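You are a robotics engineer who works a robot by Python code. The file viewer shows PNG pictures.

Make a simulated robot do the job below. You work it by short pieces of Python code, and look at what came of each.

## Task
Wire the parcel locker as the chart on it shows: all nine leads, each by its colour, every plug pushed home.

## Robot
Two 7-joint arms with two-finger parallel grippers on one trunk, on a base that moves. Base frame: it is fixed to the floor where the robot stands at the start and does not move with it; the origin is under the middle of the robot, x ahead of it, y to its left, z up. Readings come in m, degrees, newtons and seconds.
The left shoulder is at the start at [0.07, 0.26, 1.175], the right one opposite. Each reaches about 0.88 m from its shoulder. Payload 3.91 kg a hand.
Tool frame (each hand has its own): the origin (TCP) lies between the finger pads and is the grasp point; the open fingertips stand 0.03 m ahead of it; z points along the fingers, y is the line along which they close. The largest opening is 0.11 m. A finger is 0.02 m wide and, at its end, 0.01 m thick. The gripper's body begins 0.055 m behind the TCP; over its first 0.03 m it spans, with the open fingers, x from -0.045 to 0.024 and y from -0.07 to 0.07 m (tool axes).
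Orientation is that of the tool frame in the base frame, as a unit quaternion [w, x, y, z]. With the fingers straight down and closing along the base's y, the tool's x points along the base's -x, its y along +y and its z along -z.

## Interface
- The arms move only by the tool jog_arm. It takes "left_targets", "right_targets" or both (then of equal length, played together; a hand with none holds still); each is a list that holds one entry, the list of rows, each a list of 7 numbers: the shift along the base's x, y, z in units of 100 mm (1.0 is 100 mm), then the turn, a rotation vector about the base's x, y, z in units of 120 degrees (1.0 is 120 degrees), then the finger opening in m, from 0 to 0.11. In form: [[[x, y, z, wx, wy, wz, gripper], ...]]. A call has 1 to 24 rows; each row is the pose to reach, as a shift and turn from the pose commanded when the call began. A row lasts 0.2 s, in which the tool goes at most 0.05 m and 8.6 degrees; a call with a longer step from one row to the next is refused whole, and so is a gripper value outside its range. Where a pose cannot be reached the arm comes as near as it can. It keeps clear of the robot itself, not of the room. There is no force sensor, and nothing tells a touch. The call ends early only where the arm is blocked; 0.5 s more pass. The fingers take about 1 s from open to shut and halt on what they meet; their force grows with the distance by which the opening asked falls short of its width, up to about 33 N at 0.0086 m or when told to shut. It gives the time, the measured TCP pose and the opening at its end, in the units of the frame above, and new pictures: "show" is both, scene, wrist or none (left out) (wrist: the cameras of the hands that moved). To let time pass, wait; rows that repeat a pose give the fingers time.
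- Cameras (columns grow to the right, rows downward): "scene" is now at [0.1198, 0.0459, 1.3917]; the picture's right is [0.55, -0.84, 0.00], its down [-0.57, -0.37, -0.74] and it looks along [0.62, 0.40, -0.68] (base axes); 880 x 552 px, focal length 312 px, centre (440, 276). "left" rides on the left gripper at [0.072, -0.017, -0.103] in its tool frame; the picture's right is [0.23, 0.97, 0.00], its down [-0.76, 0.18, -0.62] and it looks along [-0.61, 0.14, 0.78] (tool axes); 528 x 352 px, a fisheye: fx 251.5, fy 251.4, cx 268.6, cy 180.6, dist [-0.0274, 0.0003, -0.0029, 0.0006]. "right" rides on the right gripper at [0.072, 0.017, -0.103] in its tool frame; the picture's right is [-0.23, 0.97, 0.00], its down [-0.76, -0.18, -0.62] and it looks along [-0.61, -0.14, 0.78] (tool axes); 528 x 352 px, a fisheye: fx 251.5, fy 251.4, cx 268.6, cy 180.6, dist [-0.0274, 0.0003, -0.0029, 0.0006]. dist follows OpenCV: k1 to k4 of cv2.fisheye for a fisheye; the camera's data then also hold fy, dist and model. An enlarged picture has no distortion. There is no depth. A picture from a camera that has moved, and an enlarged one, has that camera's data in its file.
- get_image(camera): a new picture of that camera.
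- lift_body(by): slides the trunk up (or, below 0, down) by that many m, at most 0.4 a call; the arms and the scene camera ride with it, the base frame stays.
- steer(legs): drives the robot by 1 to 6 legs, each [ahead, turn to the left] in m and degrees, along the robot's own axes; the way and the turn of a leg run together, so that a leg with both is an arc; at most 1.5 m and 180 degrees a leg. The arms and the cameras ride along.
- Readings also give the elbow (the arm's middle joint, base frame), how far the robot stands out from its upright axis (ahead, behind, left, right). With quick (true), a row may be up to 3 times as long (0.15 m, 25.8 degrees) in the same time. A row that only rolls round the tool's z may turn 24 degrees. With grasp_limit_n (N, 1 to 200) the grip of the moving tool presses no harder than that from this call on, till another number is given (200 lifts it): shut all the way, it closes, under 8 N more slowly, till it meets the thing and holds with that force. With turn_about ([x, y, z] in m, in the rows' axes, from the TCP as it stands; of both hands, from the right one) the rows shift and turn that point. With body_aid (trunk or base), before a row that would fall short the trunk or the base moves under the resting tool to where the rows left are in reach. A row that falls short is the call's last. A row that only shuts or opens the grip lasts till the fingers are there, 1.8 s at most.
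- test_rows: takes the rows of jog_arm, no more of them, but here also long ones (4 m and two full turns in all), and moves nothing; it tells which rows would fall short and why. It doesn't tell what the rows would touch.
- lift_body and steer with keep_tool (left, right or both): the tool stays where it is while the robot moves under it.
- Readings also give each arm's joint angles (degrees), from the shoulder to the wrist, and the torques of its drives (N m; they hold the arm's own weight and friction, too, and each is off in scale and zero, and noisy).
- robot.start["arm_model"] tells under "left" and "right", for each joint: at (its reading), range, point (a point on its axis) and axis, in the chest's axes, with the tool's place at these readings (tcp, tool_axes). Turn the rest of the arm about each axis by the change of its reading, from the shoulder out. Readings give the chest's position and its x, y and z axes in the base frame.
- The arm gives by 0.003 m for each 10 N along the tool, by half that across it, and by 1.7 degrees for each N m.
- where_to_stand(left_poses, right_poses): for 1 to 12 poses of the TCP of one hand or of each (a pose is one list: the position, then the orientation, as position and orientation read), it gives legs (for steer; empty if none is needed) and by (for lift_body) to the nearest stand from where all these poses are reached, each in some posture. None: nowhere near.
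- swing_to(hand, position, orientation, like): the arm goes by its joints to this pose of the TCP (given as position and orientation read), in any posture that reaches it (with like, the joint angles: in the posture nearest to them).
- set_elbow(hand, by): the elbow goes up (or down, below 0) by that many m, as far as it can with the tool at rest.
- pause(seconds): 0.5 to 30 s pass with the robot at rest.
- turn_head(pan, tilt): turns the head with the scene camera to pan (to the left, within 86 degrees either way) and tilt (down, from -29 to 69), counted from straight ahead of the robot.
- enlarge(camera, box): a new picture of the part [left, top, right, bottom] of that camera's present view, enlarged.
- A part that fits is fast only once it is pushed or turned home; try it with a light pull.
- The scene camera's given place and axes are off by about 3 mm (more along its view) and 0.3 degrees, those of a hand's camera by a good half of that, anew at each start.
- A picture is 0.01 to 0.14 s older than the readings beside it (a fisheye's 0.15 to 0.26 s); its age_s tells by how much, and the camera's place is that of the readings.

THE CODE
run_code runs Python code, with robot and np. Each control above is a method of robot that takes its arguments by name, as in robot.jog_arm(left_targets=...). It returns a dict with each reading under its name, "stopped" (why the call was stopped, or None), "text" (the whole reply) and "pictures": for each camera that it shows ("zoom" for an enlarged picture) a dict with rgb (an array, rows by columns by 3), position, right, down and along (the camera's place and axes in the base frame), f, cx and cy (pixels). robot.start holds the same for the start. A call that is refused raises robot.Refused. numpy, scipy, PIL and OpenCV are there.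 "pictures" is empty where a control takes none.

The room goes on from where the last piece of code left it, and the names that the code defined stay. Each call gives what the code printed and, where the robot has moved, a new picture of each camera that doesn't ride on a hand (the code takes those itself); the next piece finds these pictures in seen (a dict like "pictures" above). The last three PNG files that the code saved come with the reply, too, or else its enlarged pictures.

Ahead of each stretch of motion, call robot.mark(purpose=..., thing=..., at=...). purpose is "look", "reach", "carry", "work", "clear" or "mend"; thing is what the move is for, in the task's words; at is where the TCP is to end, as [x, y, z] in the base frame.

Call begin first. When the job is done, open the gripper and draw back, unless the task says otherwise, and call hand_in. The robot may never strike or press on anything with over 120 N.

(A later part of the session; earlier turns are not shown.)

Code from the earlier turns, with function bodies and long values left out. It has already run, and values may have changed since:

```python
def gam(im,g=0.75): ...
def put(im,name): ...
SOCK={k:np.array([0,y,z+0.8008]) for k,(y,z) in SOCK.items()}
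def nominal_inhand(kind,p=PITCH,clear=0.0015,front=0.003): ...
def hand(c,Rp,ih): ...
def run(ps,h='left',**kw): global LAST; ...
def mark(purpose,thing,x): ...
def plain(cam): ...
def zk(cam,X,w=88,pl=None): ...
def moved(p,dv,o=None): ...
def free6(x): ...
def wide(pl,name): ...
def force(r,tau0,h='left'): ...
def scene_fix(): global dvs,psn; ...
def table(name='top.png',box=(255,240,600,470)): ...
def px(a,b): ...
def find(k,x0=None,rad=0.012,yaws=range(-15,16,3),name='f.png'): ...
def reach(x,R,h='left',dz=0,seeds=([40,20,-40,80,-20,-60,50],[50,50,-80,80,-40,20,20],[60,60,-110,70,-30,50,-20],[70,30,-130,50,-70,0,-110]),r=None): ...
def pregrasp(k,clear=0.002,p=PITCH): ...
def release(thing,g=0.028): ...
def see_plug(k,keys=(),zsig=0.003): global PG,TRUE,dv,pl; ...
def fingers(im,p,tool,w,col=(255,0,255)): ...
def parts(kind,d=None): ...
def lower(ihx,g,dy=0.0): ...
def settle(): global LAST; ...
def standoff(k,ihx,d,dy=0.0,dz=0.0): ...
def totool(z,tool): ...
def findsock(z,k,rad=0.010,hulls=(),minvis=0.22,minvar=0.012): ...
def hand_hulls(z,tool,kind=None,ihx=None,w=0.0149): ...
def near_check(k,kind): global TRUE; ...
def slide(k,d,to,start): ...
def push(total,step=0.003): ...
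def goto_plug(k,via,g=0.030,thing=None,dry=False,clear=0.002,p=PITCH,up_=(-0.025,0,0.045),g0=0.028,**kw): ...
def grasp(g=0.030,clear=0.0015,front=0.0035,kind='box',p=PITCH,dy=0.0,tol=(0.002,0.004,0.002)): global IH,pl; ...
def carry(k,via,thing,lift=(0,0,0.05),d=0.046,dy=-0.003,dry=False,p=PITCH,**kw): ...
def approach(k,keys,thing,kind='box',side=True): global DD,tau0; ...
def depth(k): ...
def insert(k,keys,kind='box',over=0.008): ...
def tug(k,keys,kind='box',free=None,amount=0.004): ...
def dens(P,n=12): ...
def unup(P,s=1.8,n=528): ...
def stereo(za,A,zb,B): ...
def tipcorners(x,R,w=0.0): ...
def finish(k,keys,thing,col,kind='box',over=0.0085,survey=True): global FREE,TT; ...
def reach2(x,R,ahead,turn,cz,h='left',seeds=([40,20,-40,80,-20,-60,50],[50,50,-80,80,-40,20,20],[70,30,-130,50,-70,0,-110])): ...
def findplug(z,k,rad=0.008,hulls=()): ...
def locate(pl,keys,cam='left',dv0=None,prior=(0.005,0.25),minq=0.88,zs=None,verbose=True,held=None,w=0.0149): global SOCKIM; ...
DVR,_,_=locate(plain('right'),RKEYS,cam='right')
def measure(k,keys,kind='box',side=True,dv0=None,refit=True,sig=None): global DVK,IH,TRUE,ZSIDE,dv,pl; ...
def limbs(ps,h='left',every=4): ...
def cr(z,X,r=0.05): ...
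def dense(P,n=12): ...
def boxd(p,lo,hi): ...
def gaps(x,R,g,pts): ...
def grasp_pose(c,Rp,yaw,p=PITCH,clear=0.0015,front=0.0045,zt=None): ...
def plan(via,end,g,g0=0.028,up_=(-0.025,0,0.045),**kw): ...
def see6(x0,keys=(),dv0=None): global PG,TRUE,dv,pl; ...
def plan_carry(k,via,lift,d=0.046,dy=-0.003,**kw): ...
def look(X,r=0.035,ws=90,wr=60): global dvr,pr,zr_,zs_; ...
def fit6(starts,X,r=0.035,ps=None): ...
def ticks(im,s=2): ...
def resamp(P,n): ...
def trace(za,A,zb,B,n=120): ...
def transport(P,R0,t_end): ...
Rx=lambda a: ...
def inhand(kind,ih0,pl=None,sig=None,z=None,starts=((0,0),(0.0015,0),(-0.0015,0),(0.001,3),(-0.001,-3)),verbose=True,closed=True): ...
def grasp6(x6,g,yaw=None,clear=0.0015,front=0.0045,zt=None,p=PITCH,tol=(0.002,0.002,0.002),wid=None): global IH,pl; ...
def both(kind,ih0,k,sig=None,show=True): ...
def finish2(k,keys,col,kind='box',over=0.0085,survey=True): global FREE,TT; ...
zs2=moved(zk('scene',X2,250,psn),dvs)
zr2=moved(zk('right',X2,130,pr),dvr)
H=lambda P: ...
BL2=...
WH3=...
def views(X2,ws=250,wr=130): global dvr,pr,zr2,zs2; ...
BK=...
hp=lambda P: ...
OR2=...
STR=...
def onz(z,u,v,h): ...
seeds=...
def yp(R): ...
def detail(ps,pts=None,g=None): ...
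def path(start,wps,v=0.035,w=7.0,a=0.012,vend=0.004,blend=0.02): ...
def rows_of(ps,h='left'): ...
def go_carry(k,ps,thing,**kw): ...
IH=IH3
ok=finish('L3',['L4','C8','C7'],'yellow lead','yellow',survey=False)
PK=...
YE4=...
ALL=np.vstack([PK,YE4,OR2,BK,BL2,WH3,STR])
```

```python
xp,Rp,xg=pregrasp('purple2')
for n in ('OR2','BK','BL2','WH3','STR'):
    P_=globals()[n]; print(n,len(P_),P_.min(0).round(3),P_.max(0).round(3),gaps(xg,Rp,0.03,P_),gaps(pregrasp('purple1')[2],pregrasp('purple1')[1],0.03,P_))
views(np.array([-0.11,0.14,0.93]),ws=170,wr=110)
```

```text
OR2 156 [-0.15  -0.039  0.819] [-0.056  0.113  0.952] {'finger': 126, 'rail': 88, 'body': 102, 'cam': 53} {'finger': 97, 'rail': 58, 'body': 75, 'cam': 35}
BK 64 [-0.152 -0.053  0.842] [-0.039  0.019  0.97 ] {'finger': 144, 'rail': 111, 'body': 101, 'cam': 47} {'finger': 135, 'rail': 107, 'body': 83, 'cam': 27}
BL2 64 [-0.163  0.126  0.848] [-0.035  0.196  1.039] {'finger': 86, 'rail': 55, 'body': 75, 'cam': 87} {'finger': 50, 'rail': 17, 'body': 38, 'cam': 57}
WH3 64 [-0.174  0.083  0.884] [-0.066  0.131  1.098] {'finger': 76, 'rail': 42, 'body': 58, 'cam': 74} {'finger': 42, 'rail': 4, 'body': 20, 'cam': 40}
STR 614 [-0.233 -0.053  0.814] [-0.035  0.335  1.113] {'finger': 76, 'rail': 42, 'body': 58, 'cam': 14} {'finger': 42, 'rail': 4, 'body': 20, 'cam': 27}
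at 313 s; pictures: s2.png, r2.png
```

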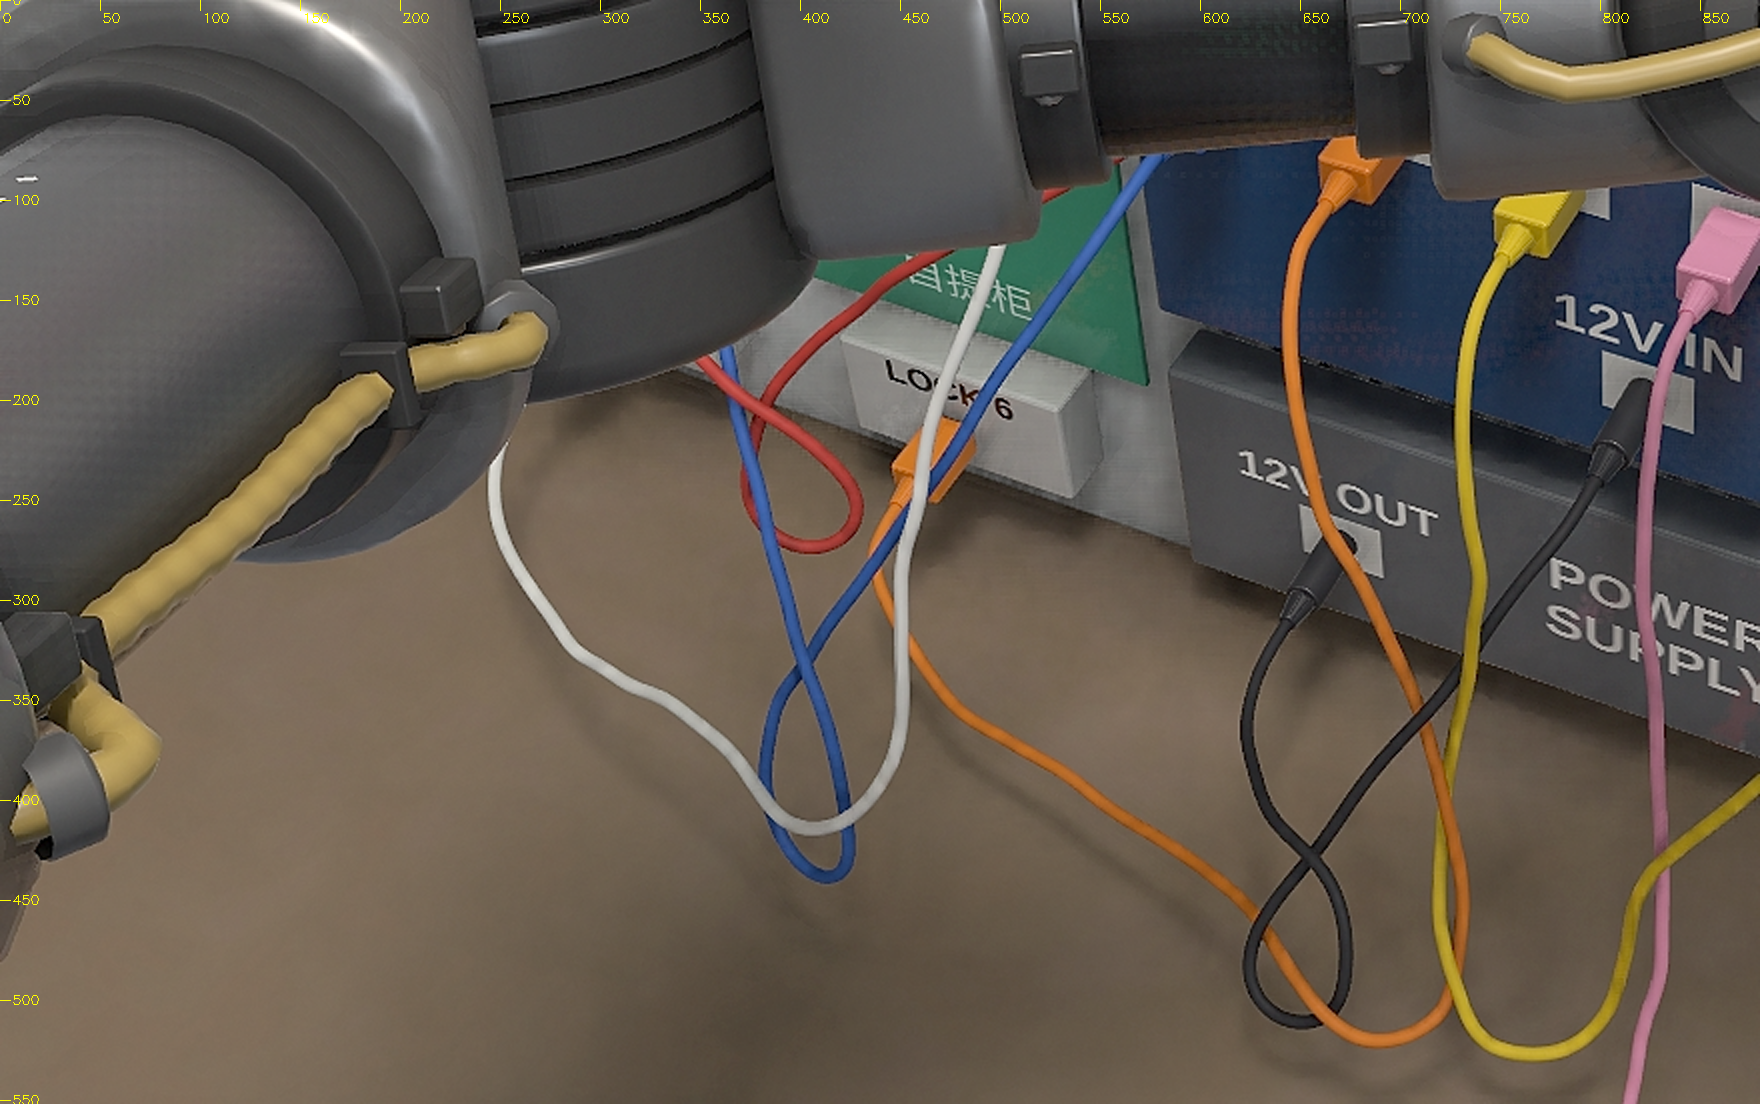

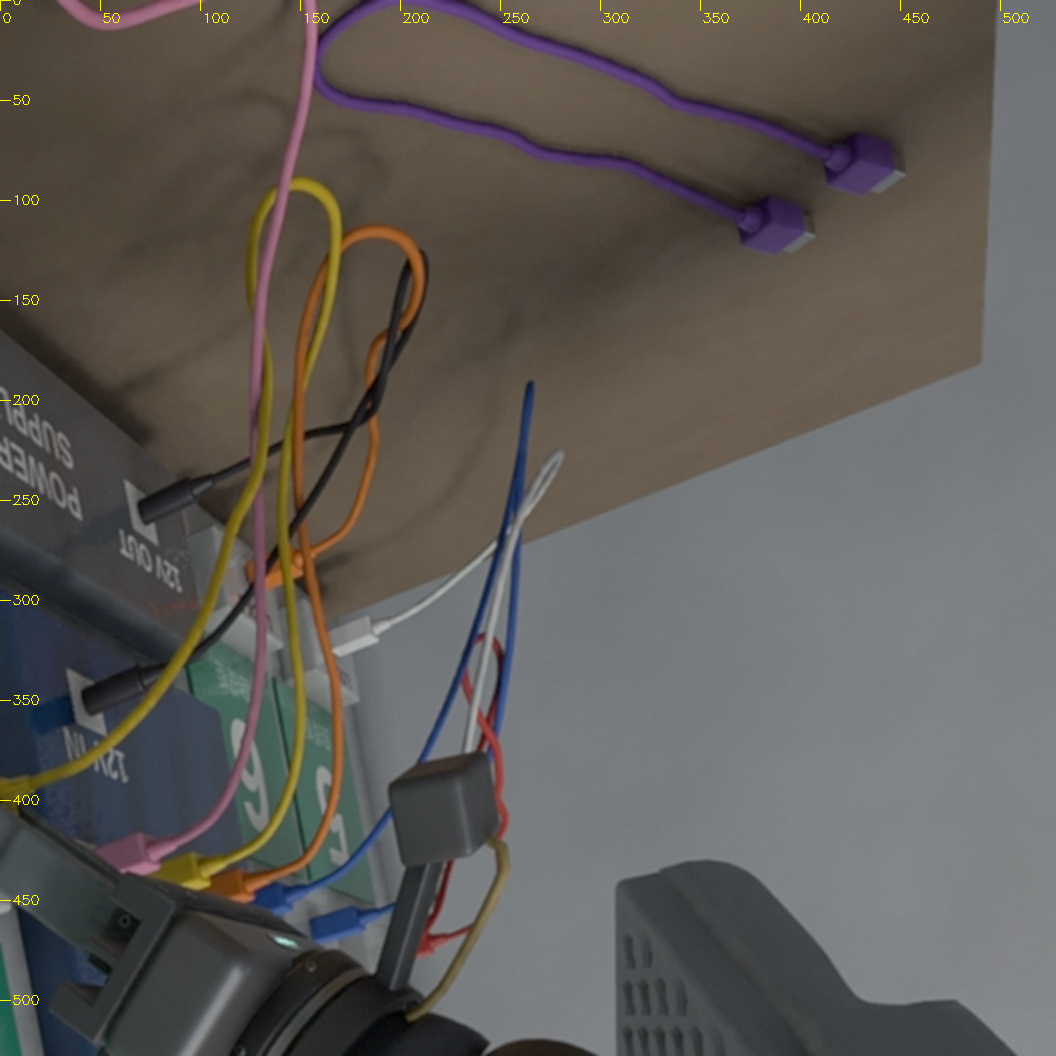

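```python
STR=STR[(STR[:,0]>-0.178)&(STR[:,1]>0.03)]
ALL=np.vstack([PK,YE4,OR2,BK,BL2,WH3,STR])
xp,Rp,xg=pregrasp('purple2')
ps=plan([((-0.15,-0.175,1.075),-25,42),((-0.245,-0.07,1.0),-95,32),((-0.31,0.045,0.92),-175,28)],(xp,Rp),0.027,up_=(-0.03,0,0.032),w=13.2,v=0.05,a=0.016)
detail(ps)
```

```text
rows 24 max err 0.0001 min margin 7 end q [  66.   34. -132.   71.  -73.   -9.  -94.]
every row is in reach
shoulder [-0.6  -0.08  1.41] elbow end [-0.28  0.07  1.26] max x -0.26 wrist end [-0.23  0.02  1.  ] max x -0.18
[-0.047 -0.196  1.077] [ 1. 43.] [ 65.  33. -74.  97. -70. -59. 146.] 14 0.0001 {'finger': 16, 'rail': 77, 'body': 105, 'cam': 115}
[-0.065 -0.195  1.092] [-0. 43.] [ 70.  33. -79. 103. -77. -57. 157.] 7 0.0001 {'finger': 28, 'rail': 100, 'body': 129, 'cam': 138}
[-0.098 -0.188  1.092] [-9. 42.] [ 72.  39. -85. 112. -69. -55. 151.] 15 0.0001 {'finger': 36, 'rail': 119, 'body': 149, 'cam': 161}
[-0.137 -0.178  1.079] [-21.  42.] [ 69.  48. -88. 120. -51. -52. 129.] 24 0.0 {'finger': 50, 'rail': 129, 'body': 163, 'cam': 185}
[-0.162 -0.162  1.066] [-34.  41.] [ 61.  55. -83. 122. -41. -44. 105.] 22 0.0001 {'finger': 56, 'rail': 125, 'body': 159, 'cam': 199}
[-0.179 -0.143  1.052] [-46.  39.] [ 55.  60. -77. 121. -39. -32.  89.] 23 0.0001 {'finger': 63, 'rail': 118, 'body': 152, 'cam': 197}
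[-0.196 -0.125  1.039] [-59.  37.] [ 51.  63. -75. 118. -40. -21.  75.] 26 0.0 {'finger': 74, 'rail': 114, 'body': 144, 'cam': 174}
[-0.213 -0.106  1.026] [-71.  35.] [ 53.  65. -77. 115. -42. -10.  63.] 29 0.0 {'finger': 89, 'rail': 111, 'body': 134, 'cam': 151}
[-0.23  -0.087  1.012] [-84.  34.] [ 56.  66. -82. 111. -44.  -1.  51.] 33 0.0 {'finger': 104, 'rail': 108, 'body': 126, 'cam': 130}
[-0.245 -0.069  0.999] [-96.  32.] [ 61.  65. -89. 107. -48.   6.  39.] 36 0.0 {'finger': 120, 'rail': 105, 'body': 118, 'cam': 111}
[-0.256 -0.05   0.986] [-109.   31.] [ 65.  64. -95. 102. -51.  12.  25.] 33 0.0 {'finger': 133, 'rail': 104, 'body': 107, 'cam': 91}
[-0.266 -0.032  0.974] [-121.   31.] [  69.   62. -102.   98.  -53.   16.   12.] 31 0.0 {'finger': 141, 'rail': 106, 'body': 97, 'cam': 74}
[-0.277 -0.014  0.961] [-134.   30.] [  72.   59. -108.   95.  -56.   18.   -1.] 28 0.0 {'finger': 141, 'rail': 113, 'body': 90, 'cam': 60}
[-0.287  0.004  0.949] [-146.   29.] [  74.   57. -114.   92.  -59.   19.  -14.] 25 0.0 {'finger': 144, 'rail': 119, 'body': 84, 'cam': 50}
[-0.297  0.022  0.936] [-159.   29.] [  74.   54. -117.   90.  -61.   17.  -25.] 23 0.0 {'finger': 145, 'rail': 126, 'body': 81, 'cam': 46}
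[-0.307  0.04   0.923] [-172.   28.] [  74.   52. -120.   89.  -63.   14.  -37.] 21 0.0 {'finger': 137, 'rail': 121, 'body': 81, 'cam': 49}
[-0.308  0.057  0.911] [176.  30.] [  74.   48. -124.   85.  -66.   13.  -48.] 18 0.0 {'finger': 123, 'rail': 103, 'body': 70, 'cam': 48}
[-0.305  0.073  0.9  ] [164.  32.] [  73.   43. -128.   81.  -68.   11.  -58.] 16 0.0 {'finger': 108, 'rail': 84, 'body': 59, 'cam': 48}
[-0.302  0.089  0.888] [151.  35.] [  72.   40. -130.   77.  -70.    8.  -69.] 14 0.0 {'finger': 95, 'rail': 67, 'body': 57, 'cam': 53}
[-0.299  0.105  0.876] [139.  38.] [  70.   37. -132.   74.  -72.    3.  -78.] 12 0.0 {'finger': 86, 'rail': 54, 'body': 64, 'cam': 55}
[-0.296  0.117  0.867] [130.  40.] [  68.   35. -132.   73.  -72.   -2.  -85.] 12 0.0 {'finger': 81, 'rail': 48, 'body': 70, 'cam': 54}
[-0.295  0.126  0.861] [123.  41.] [  67.   34. -132.   72.  -73.   -6.  -90.] 11 0.0 {'finger': 78, 'rail': 46, 'body': 67, 'cam': 53}
[-0.294  0.13   0.857] [120.  42.] [  66.   34. -132.   71.  -73.   -8.  -93.] 11 0.0 {'finger': 77, 'rail': 46, 'body': 67, 'cam': 53}
[-0.294  0.132  0.856] [119.  42.] [  66.   34. -132.   71.  -73.   -9.  -94.] 11 0.0 {'finger': 77, 'rail': 46, 'body': 66, 'cam': 54}
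at 313 s; pictures: scene
```

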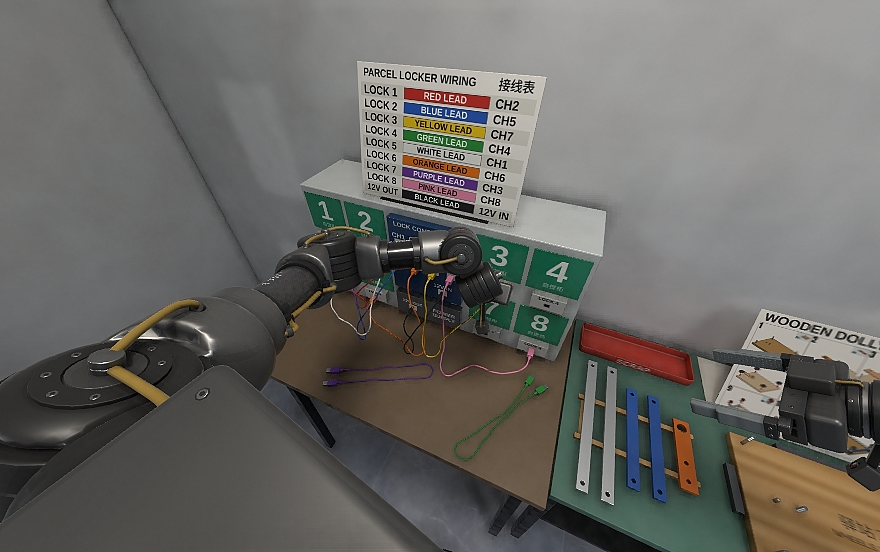

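```python
ps=plan([((-0.14,-0.177,1.075),-25,42),((-0.245,-0.07,1.0),-95,32),((-0.31,0.045,0.92),-175,28)],(xp,Rp),0.027,up_=(-0.024,0,0.028),w=13.2,v=0.05,a=0.016)
assert len(ps)<=24
release('yellow lead')
mark('reach','purple lead',xg); r=run(ps,quick=True); settle()
z=see_plug('purple2')
```

```text
rows 23 max err 0.0001 min margin 9 end q [  66.   34. -132.   71.  -73.   -9.  -94.]
every row is in reach
shoulder [-0.6  -0.08  1.41] elbow end [-0.28  0.07  1.26] max x -0.26 wrist end [-0.23  0.02  1.  ] max x -0.18
t=313.7 rows=1 off=[ 2.2 -0.3 -2.5] rot=[0.46 0.4  0.11] w=0.0274 q=[63.0, 32.2, -71.7, 93.9, -66.3, -59.7, 139.4] cz=1.4095
t=318.7 rows=23 off=[ 1.4 -1.2 -0.2] rot=[-0.38  0.21 -0.04] w=0.0274 q=[65.8, 33.8, -132.4, 70.9, -73.2, -8.2, -94.0] cz=1.4065
  settled t=319.2 off=[ 1.3 -1.4 -0.1] w=0.0274
purple2 [ -0.3087   0.166    0.8059 118.4286] q 0.99 sd [0.0002 0.0003 0.0002] scene [ -0.3084   0.1667 118.6994] | free [ -0.3085   0.1657   0.806  118.4701  -0.1586  -0.1644] 0.99
at 319 s; pictures: scene, g.png
```

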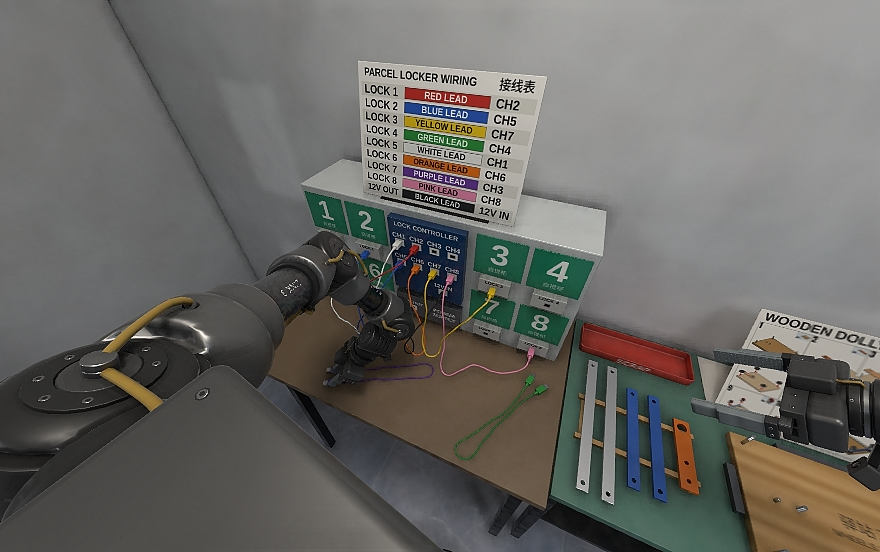

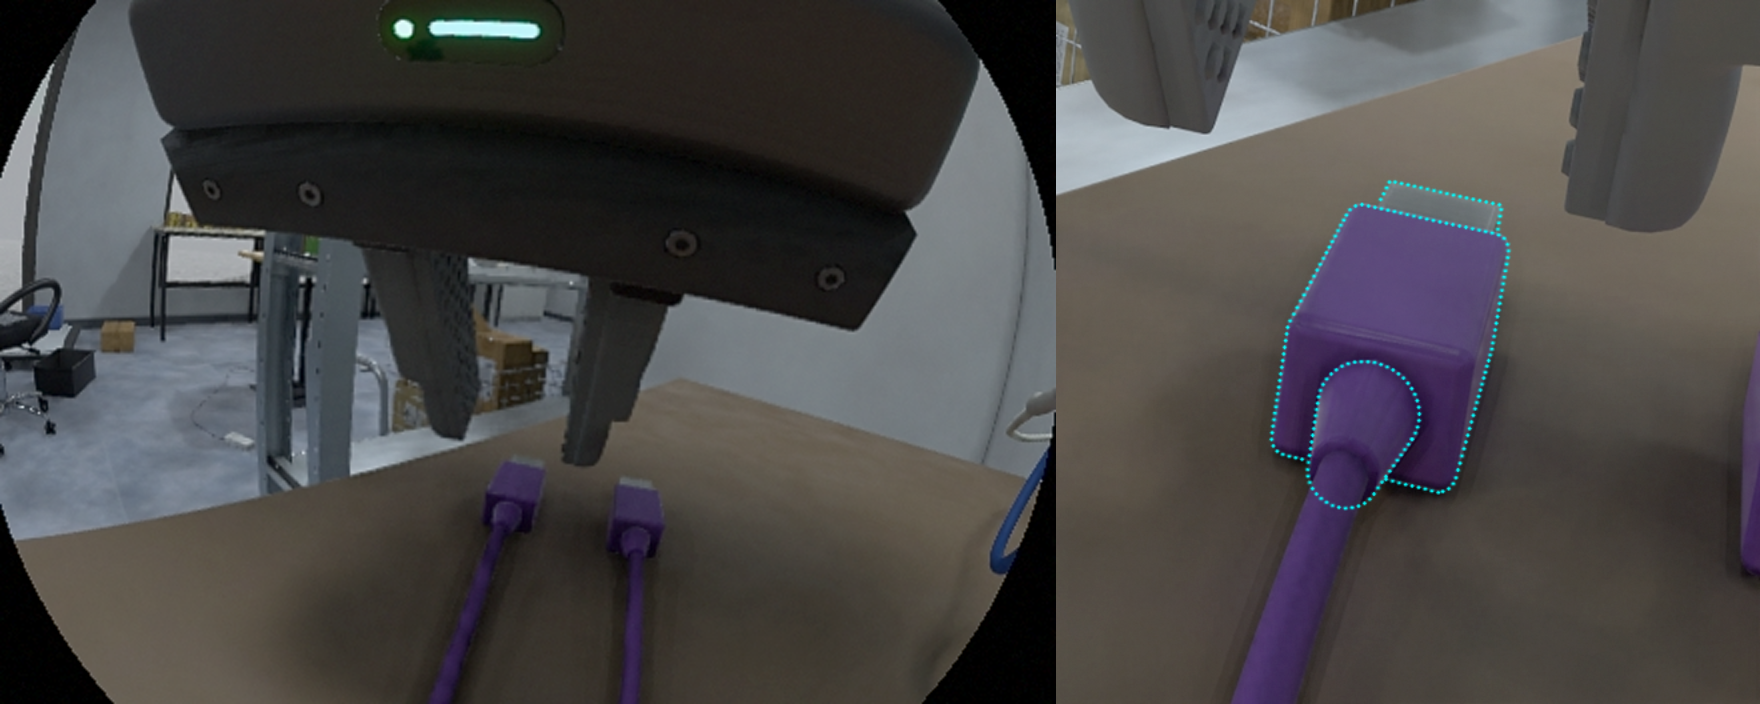

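```python
ok=grasp(0.027,clear=0.0015,front=0.0055); print(ok,IH)
```

```text
move mm [  0.1   3.9 -24.7] [ 0.3 -0.  -0.2]
t=320.2 rows=4 off=[ 2.1 -0.8 -0.6] rot=[-0.21  0.31  0.11] w=0.0274 q=[62.3, 31.2, -133.1, 63.4, -70.6, -6.5, -97.0] cz=1.4065
  settled t=320.7 off=[ 2.2 -1.  -0.5] w=0.0274
  in hand: d mm [-0.72  0.98  0.32] ypr [ 0.19 -0.62  0.06] q 0.95 sd [0.54 0.06 0.17] [0.24 0.23 0.4 ] others [0.96, 0.96, 0.96]
t=321.3 rows=1 off=[ 2.4 -0.8 -0.5] rot=[-0.21  0.31  0.11] w=0.0147 q=[62.3, 31.2, -133.1, 63.4, -70.6, -6.5, -97.0] cz=1.4066
  settled t=321.8 off=[ 2.3 -0.9 -0.5] w=0.0147
  in hand: d mm [ 0.14 -0.   -0.13] ypr [ 0.43 -0.79  0.23] q 0.87 sd [0.36 0.12 0.12] [0.26 0.2  0.32] others [0.81, 0.79]
True (array([-0.0082, -0.0003,  0.0394]), array([[-0.7339,  0.0028, -0.6793],
       [ 0.0075,  1.    , -0.0039],
       [ 0.6793, -0.0079, -0.7339]]))
at 322 s; pictures: scene, h.png
```

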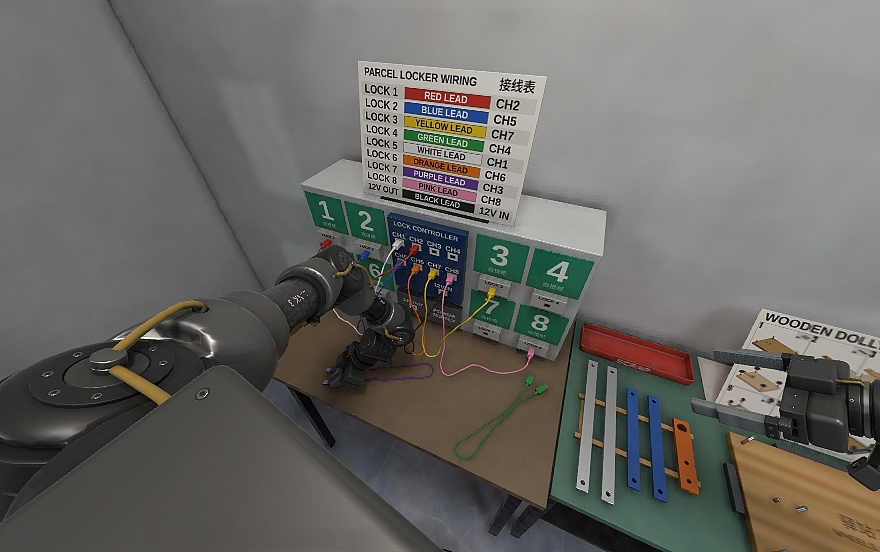

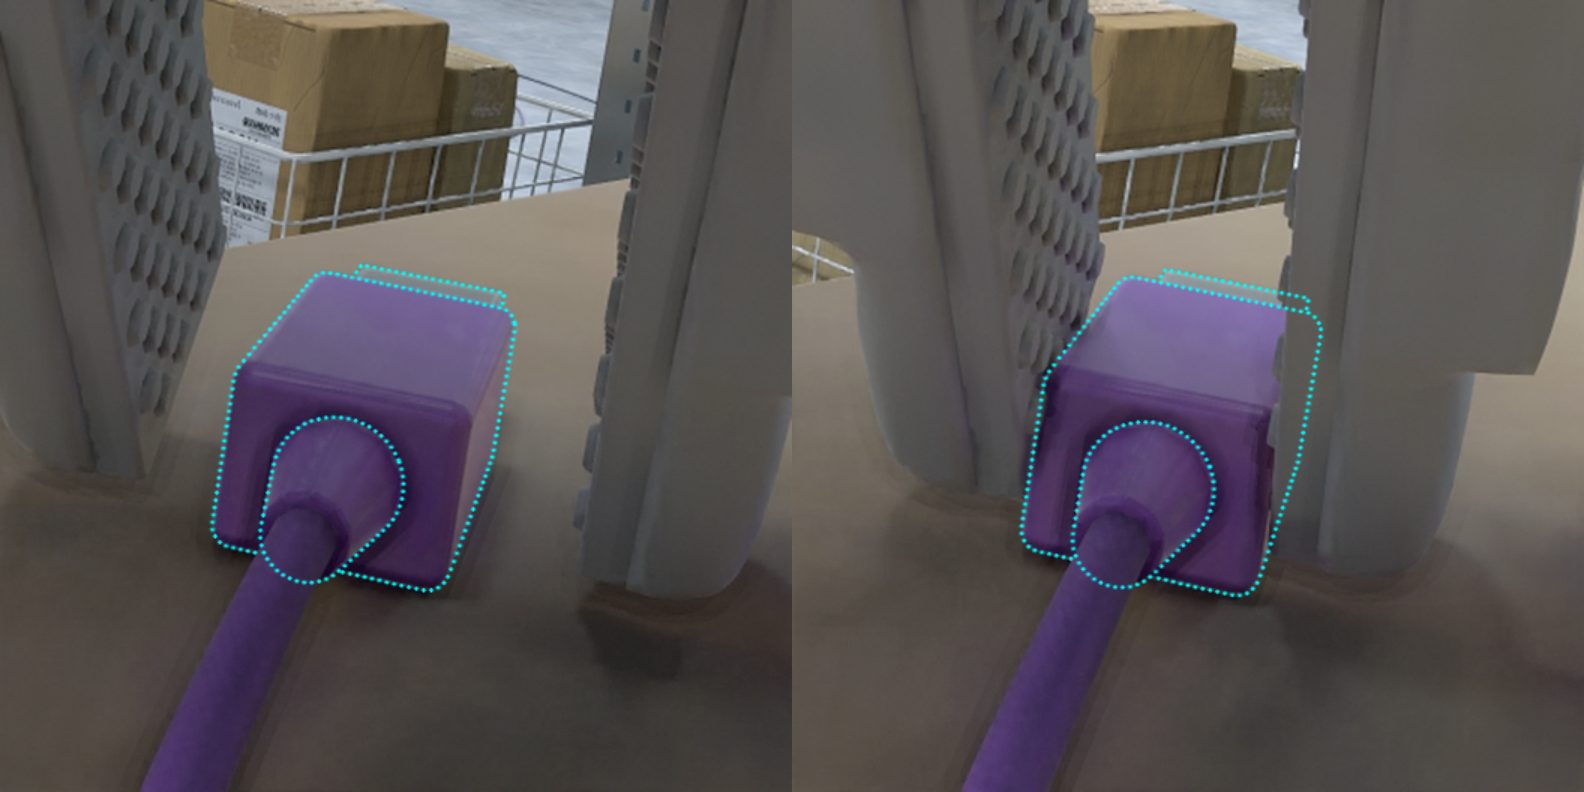

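```python
ps=plan_carry('L7',[((-0.333,0.04,0.878),-195,32),((-0.335,-0.085,0.892),-130,32),((-0.265,-0.2,0.903),-65,38),((-0.15,-0.224,0.903),-9,44)],(-0.004,-0.002,0.022),dy=-0.007,w=13.4,v=0.05,a=0.016)
detail(ps)
```

```text
rows 24 max err 0.0001 min margin 11 end q [ 26.  24. -57.  81.   7. -57.  61.]
every row is in reach
shoulder [-0.6  -0.07  1.41] elbow end [-0.41  0.03  1.1 ] max x -0.28 wrist end [-0.21 -0.2   1.02] max x -0.21
[-0.296  0.134  0.841] [119.  42.] [  63.   33. -131.   68.  -73.   -9.  -95.] 11 0.0 {'finger': 84, 'rail': 46, 'body': 64, 'cam': 49}
[-0.301  0.125  0.855] [123.  41.] [  66.   34. -133.   72.  -73.   -6.  -90.] 11 0.0001 {'finger': 89, 'rail': 51, 'body': 71, 'cam': 53}
[-0.309  0.104  0.861] [133.  39.] [  68.   35. -132.   75.  -72.   -1.  -81.] 12 0.0 {'finger': 99, 'rail': 60, 'body': 81, 'cam': 54}
[-0.318  0.079  0.868] [146.  36.] [  69.   37. -130.   78.  -70.    5.  -70.] 14 0.0 {'finger': 114, 'rail': 74, 'body': 78, 'cam': 60}
[-0.328  0.053  0.875] [158.  33.] [  70.   41. -127.   82.  -67.    8.  -59.] 17 0.0 {'finger': 131, 'rail': 93, 'body': 80, 'cam': 69}
[-0.333  0.028  0.879] [171.  32.] [  69.   43. -123.   85.  -65.   11.  -48.] 19 0.0 {'finger': 147, 'rail': 110, 'body': 82, 'cam': 76}
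[-0.334  0.004  0.882] [-176.   32.] [  68.   45. -120.   86.  -62.   14.  -36.] 22 0.0 {'finger': 160, 'rail': 126, 'body': 81, 'cam': 76}
[-0.334 -0.021  0.885] [-163.   32.] [  66.   47. -116.   88.  -59.   14.  -25.] 25 0.0 {'finger': 162, 'rail': 145, 'body': 86, 'cam': 80}
[-0.334 -0.046  0.888] [-151.   32.] [  63.   50. -110.   92.  -56.   13.  -12.] 28 0.0 {'finger': 166, 'rail': 148, 'body': 96, 'cam': 90}
[-0.335 -0.07   0.89 ] [-138.   32.] [  59.   52. -104.   95.  -52.   10.   -0.] 32 0.0 {'finger': 173, 'rail': 147, 'body': 112, 'cam': 107}
[-0.329 -0.094  0.893] [-125.   32.] [ 53.  54. -97.  99. -48.   6.  11.] 36 0.0 {'finger': 170, 'rail': 143, 'body': 127, 'cam': 126}
[-0.316 -0.117  0.895] [-112.   34.] [ 48.  55. -90. 100. -44.   2.  21.] 40 0.0 {'finger': 155, 'rail': 135, 'body': 138, 'cam': 141}
[-0.302 -0.139  0.897] [-99.  35.] [ 42.  55. -83. 103. -39.  -3.  31.] 41 0.0 {'finger': 142, 'rail': 129, 'body': 150, 'cam': 152}
[-0.288 -0.162  0.899] [-86.  36.] [ 37.  54. -77. 105. -35. -11.  40.] 39 0.0 {'finger': 132, 'rail': 125, 'body': 146, 'cam': 167}
[-0.274 -0.185  0.902] [-74.  37.] [ 32.  51. -73. 107. -30. -20.  48.] 37 0.0001 {'finger': 127, 'rail': 123, 'body': 144, 'cam': 186}
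[-0.256 -0.201  0.903] [-61.  38.] [ 27.  48. -68. 108. -25. -29.  54.] 36 0.0 {'finger': 117, 'rail': 113, 'body': 140, 'cam': 200}
[-0.23  -0.207  0.903] [-48.  40.] [ 24.  45. -63. 107. -20. -38.  57.] 37 0.0 {'finger': 97, 'rail': 95, 'body': 130, 'cam': 195}
[-0.204 -0.213  0.903] [-35.  41.] [ 20.  40. -59. 105. -13. -46.  57.] 39 0.0 {'finger': 80, 'rail': 80, 'body': 119, 'cam': 187}
[-0.178 -0.218  0.903] [-23.  43.] [ 18.  34. -57. 102.  -2. -54.  54.] 42 0.0 {'finger': 65, 'rail': 67, 'body': 106, 'cam': 179}
[-0.151 -0.222  0.902] [-11.  44.] [ 20.  29. -59.  97.  12. -60.  52.] 47 0.0 {'finger': 50, 'rail': 54, 'body': 92, 'cam': 168}
[-0.122 -0.214  0.892] [-5. 43.] [ 23.  27. -59.  91.  11. -60.  56.] 50 0.0001 {'finger': 32, 'rail': 30, 'body': 67, 'cam': 144}
[-0.1   -0.207  0.883] [-3. 43.] [ 25.  25. -57.  85.   9. -58.  59.] 48 0.0 {'finger': 30, 'rail': 16, 'body': 48, 'cam': 123}
[-0.087 -0.203  0.878] [-1. 43.] [ 26.  25. -57.  82.   8. -57.  61.] 48 0.0 {'finger': 34, 'rail': 10, 'body': 39, 'cam': 111}
[-0.083 -0.201  0.877] [-0. 43.] [ 26.  24. -57.  81.   7. -57.  61.] 47 0.0 {'finger': 36, 'rail': 8, 'body': 37, 'cam': 108}
at 322 s; pictures: scene
```

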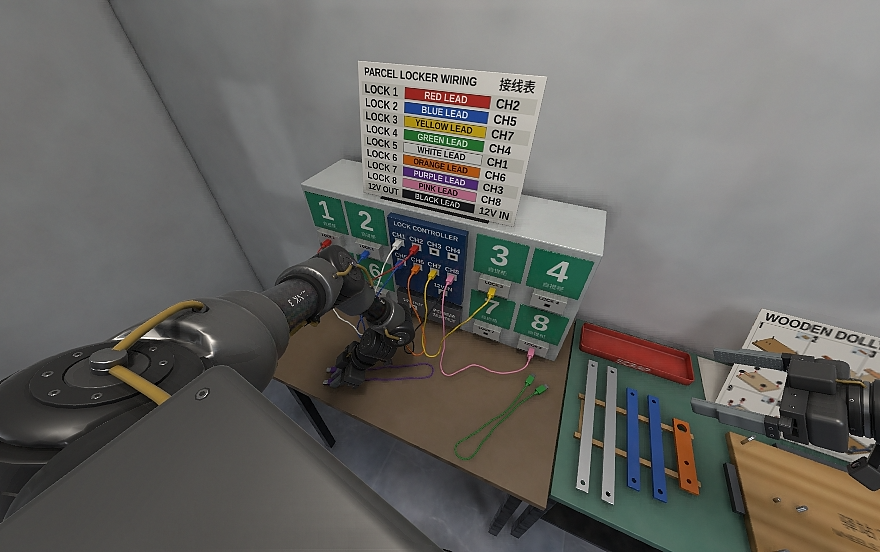

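```python
go_carry('L7',ps,'purple lead',quick=True)
RKEYS=['L4','C4','C3','L8']
IH2=measure('L7',['L7','L8','OUT']); IH3=both('box',IH2,'L7')
```

```text
t=327.1 rows=24 off=[ 1.5 -0.4 -0.5] rot=[ 0.14 -0.04  0.2 ] w=0.0148 q=[31.1, 26.4, -64.8, 80.2, 3.6, -57.4, 71.5] cz=1.4067
  settled t=327.6 off=[ 1.5 -0.6 -0.4] w=0.0148
  in hand: d mm [ 0.08 -0.21 -0.34] ypr [-0.37 -0.44  0.04] q 0.87 sd [0.29 0.11 0.1 ] [0.24 0.19 0.26] others [0.75]
  loc mm [ 1.47 -0.4  -2.38] deg [0.03 0.02 0.07] sd [0.62 0.48 0.89] [0.1  0.25 0.13]
  res {'L7': [0.0, -0.0, 0.99], 'L8': [-0.09, 0.12, 0.96], 'OUT': [-0.13, 0.07, 0.84]}
true-cmd [ 5.07  0.58 -3.33] [ 0.12 -0.04  0.1 ]
PLUG - SOCKET mm [-45.33  -6.53  -0.65] ypr [-0.28 -0.4   0.16] torques [19.1, 3.11, 4.22, 7.69, 0.82, 0.23, -0.06]
  starts [(0.92, 0.4), (0.92, 0.4), (0.92, 0.4)]
  both: d mm [ 0.36  0.   -0.02] [-0.21  0.36 -0.05] sd [0.16 0.11 0.08] PLUG - SOCKET mm [-44.97  -6.53  -0.67] ypr [-0.48 -0.04  0.11]
at 328 s; pictures: scene, a.png, m.png
```

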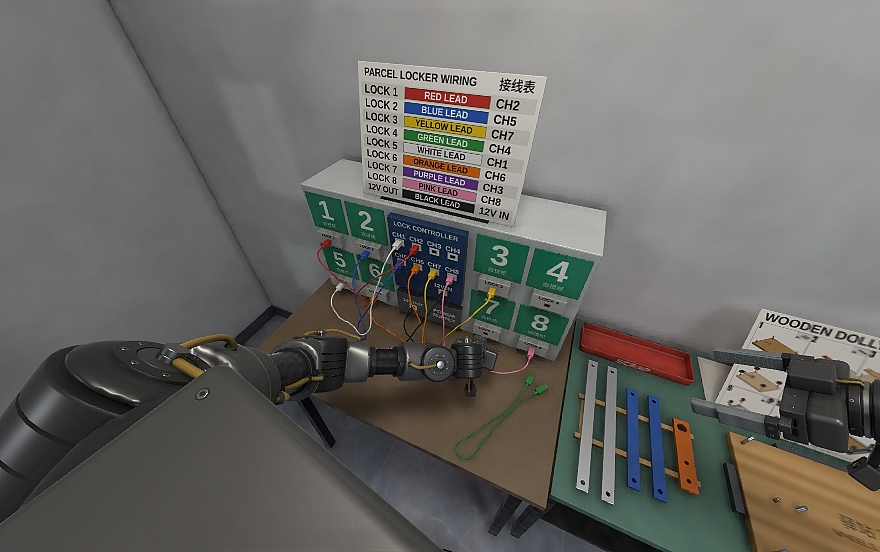

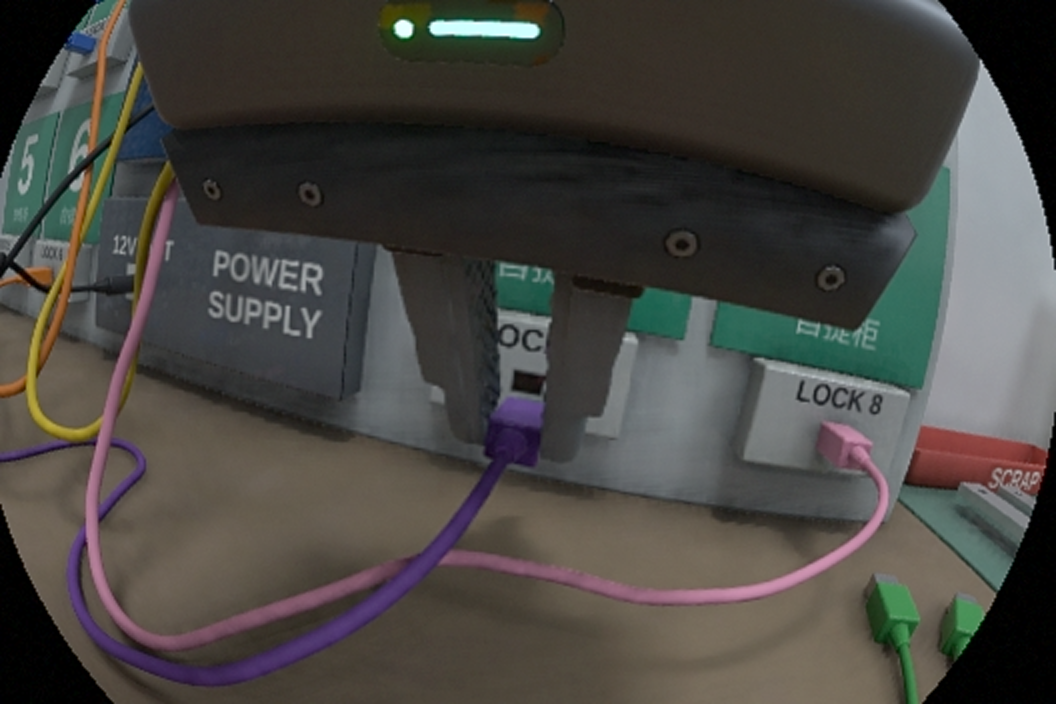

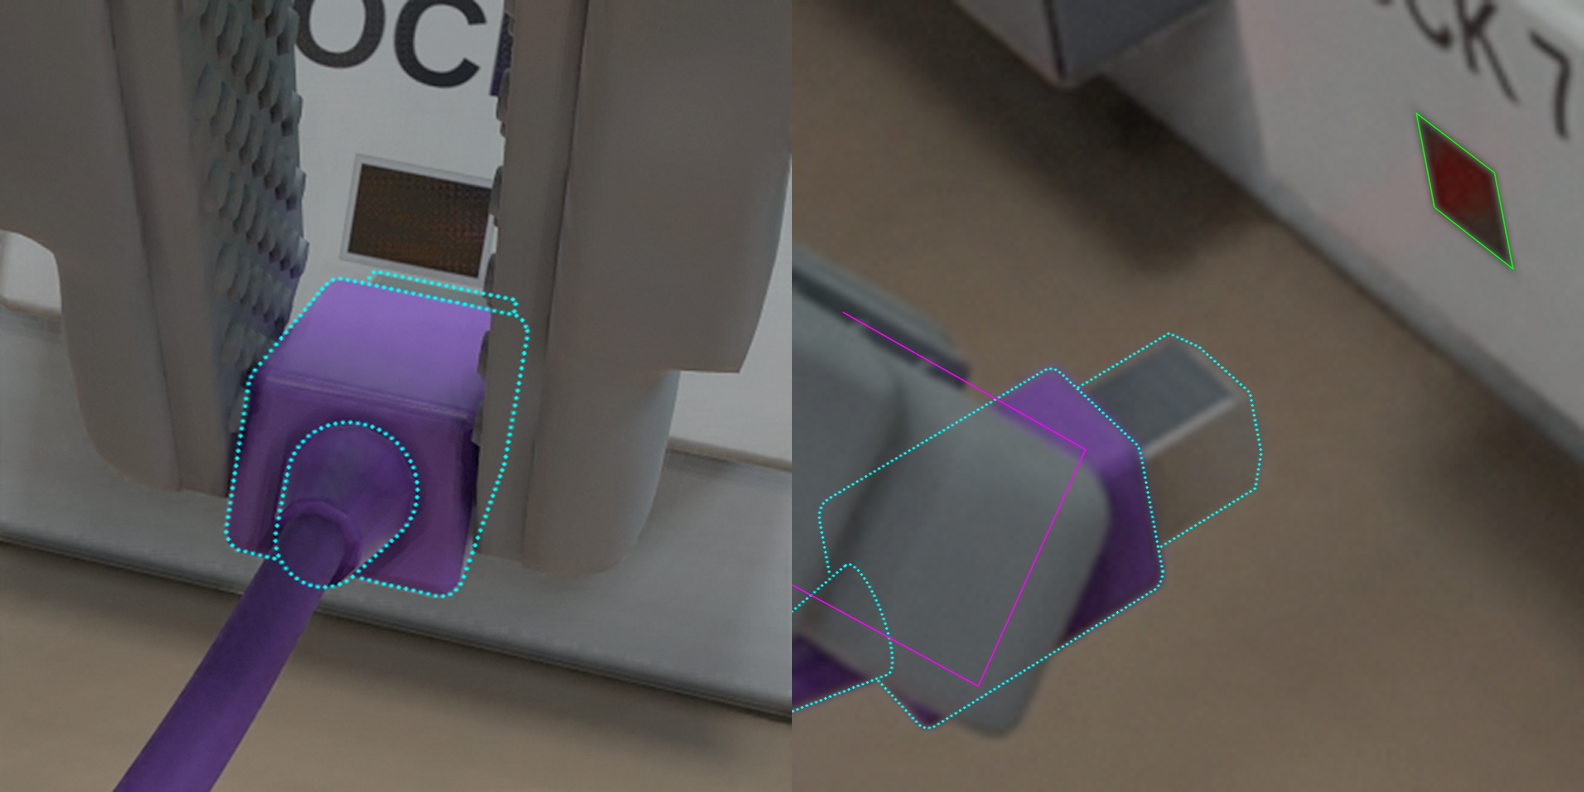

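```python
IH=IH3; SKEYS=['L4','C4','L3','C3','L8','C8']
ok=finish('L7',['L8','OUT'],'purple lead','purple'); print(ok)
```

```text
t=329.1 rows=5 off=[ 2.7 -0.6 -0.7] rot=[ 0.29 -0.    0.23] w=0.0148 q=[32.8, 24.8, -61.5, 74.5, 0.1, -54.1, 71.4] cz=1.4067
  settled t=329.6 off=[ 3.  -0.8 -0.8] w=0.0148
  skip OUT 0.59
  loc mm [ 1.74  0.11 -2.69] deg [0.02 0.01 0.03] sd [1.67 1.34 0.96] [0.24 0.23 0.23]
  res {'L8': [-0.0, 0.0, 0.98]}
true-cmd [ 7.01  0.28 -3.9 ] [ 0.31 -0.02  0.11]
PLUG - SOCKET mm [-14.07  -0.21  -0.57] ypr [ 0.01 -0.01  0.19] torques [20.3, 2.52, 4.18, 7.71, 0.9, 0.23, -0.06]
  socket seen at [ 0.   -1.03  0.08] match 0.97
t=331.5 rows=8 off=[-3.7 -1.1 -1.2] rot=[0.43 0.74 0.2 ] w=0.0148 q=[34.1, 23.0, -59.0, 70.2, -3.2, -52.2, 71.2] cz=1.4091
  settled t=332.0 off=[-3.6 -1.1 -1.2] w=0.0148
push N [15.8 -3.  -4.9]
  loc mm [ 1.42 -0.14 -2.5 ] deg [0.05 0.01 0.01] sd [0.59 1.21 0.69] [0.09 0.24 0.18]
  res {'L8': [-0.0, 0.0, 0.98], 'OUT': [-0.01, -0.03, 0.94]}
true-cmd [-0.55  0.95 -3.56] [0.38 0.79 0.18]
PLUG - SOCKET mm [ 0.6  -0.29 -0.06] ypr [ 0.08 -0.82  0.07] torques [29.09, 2.93, 6.29, 6.92, 2.04, 1.3, -0.07]
t=332.9 rows=3 off=[ 7.6 -1.2 -0.8] rot=[ 0.17 -0.11  0.37] w=0.0148 q=[33.7, 23.6, -59.9, 71.4, -1.1, -52.4, 70.9] cz=1.408
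  settled t=333.4 off=[ 7.5 -1.1 -0.8] w=0.0148
push N [-6.3  0.5  2. ]
  loc mm [ 1.21  0.11 -3.74] deg [-0.06  0.06  0.06] sd [0.59 1.22 0.69] [0.09 0.24 0.19]
  res {'L8': [-0.0, 0.0, 0.98], 'OUT': [-0.06, 0.08, 0.93]}
true-cmd [10.39  1.46 -3.99] [ 0.09 -0.07  0.17]
PLUG - SOCKET mm [0.34 0.09 0.01] ypr [ 0.06  0.05 -0.22] torques [17.84, 1.8, 3.13, 8.34, 0.32, -0.11, -0.06]
moved in the pull mm -0.26
True
at 333 s; pictures: scene, n.png, m.png, top.png
```

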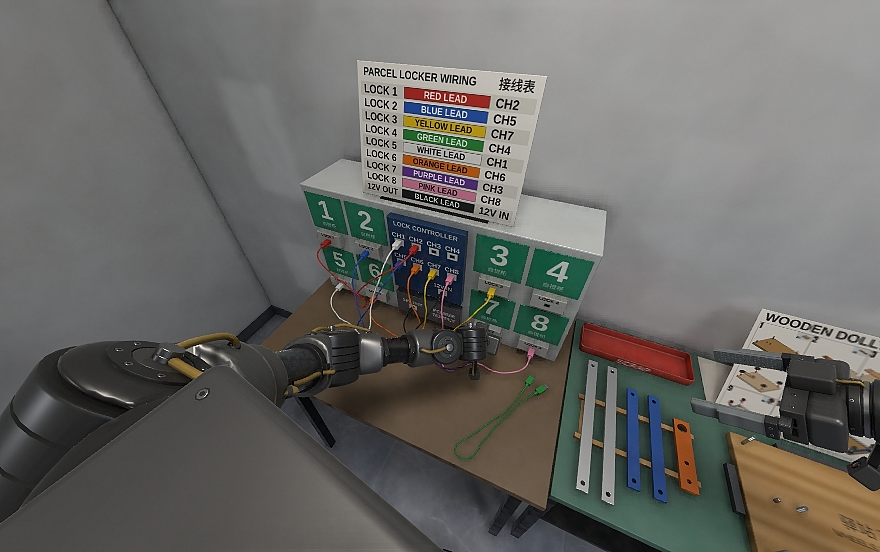

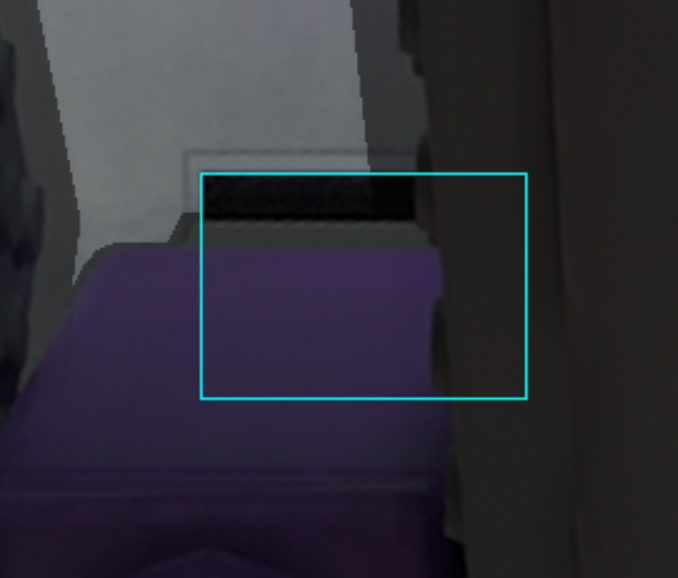

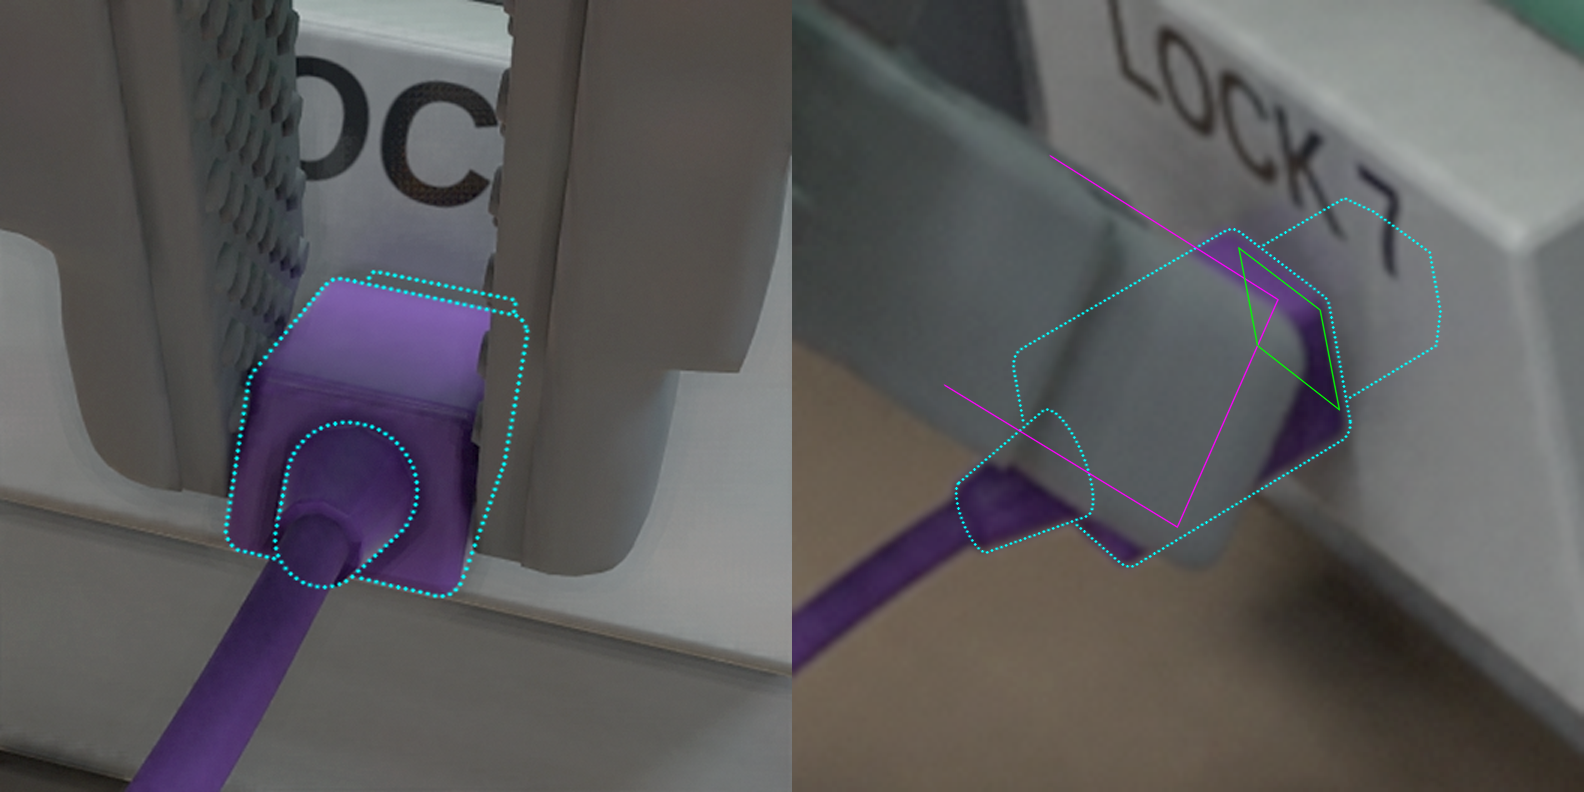

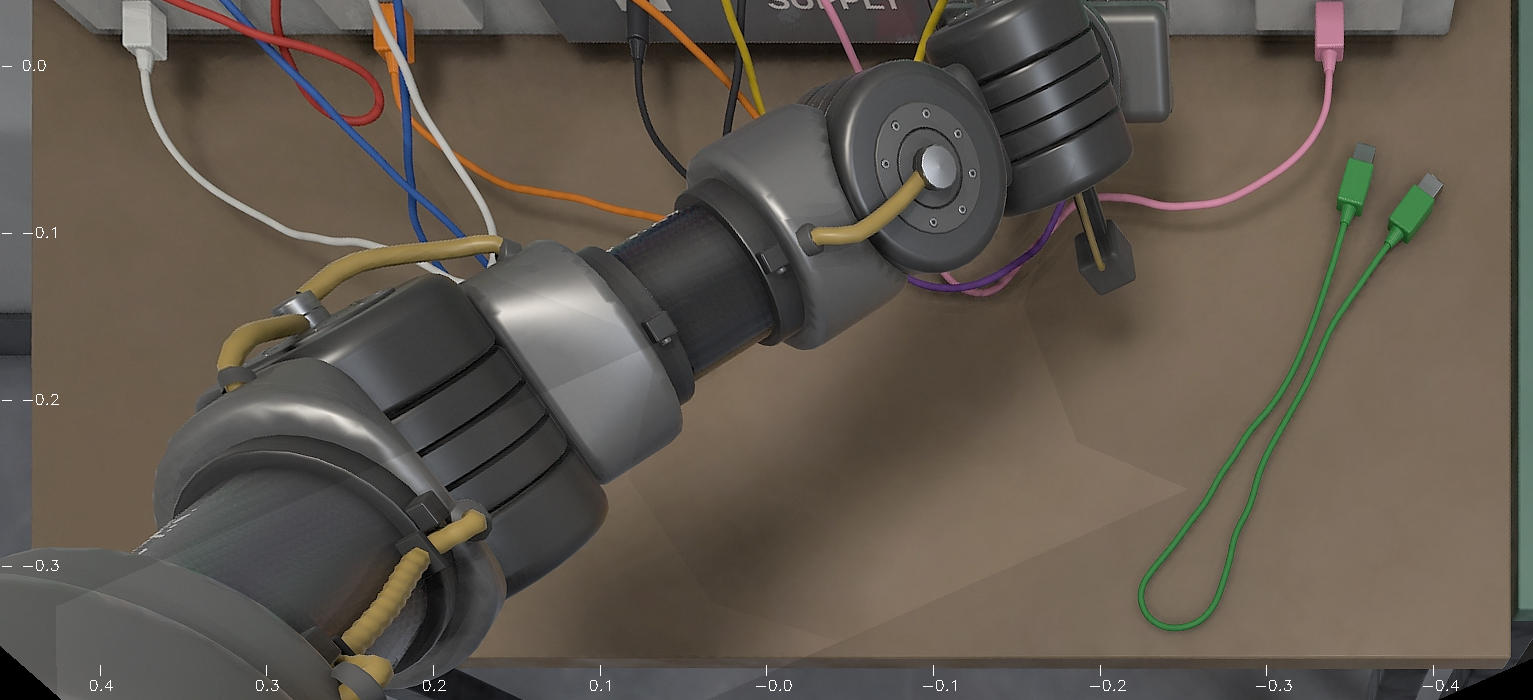

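```python
pr=plain('right'); dvr,_,_=locate(pr,RKEYS,cam='right',verbose=False,dv0=DVR); print(dvr)
wide(pr,'a.png')
z=moved(zk('right',np.array([-0.19,0.05,0.81]),110,pr),dvr); put(ticks(gam(z['rgb'])),'r2.png')
```

```text
[ 0.002   0.001  -0.0011  0.0019  0.0006 -0.0007]
at 333 s; pictures: a.png, r2.png
```

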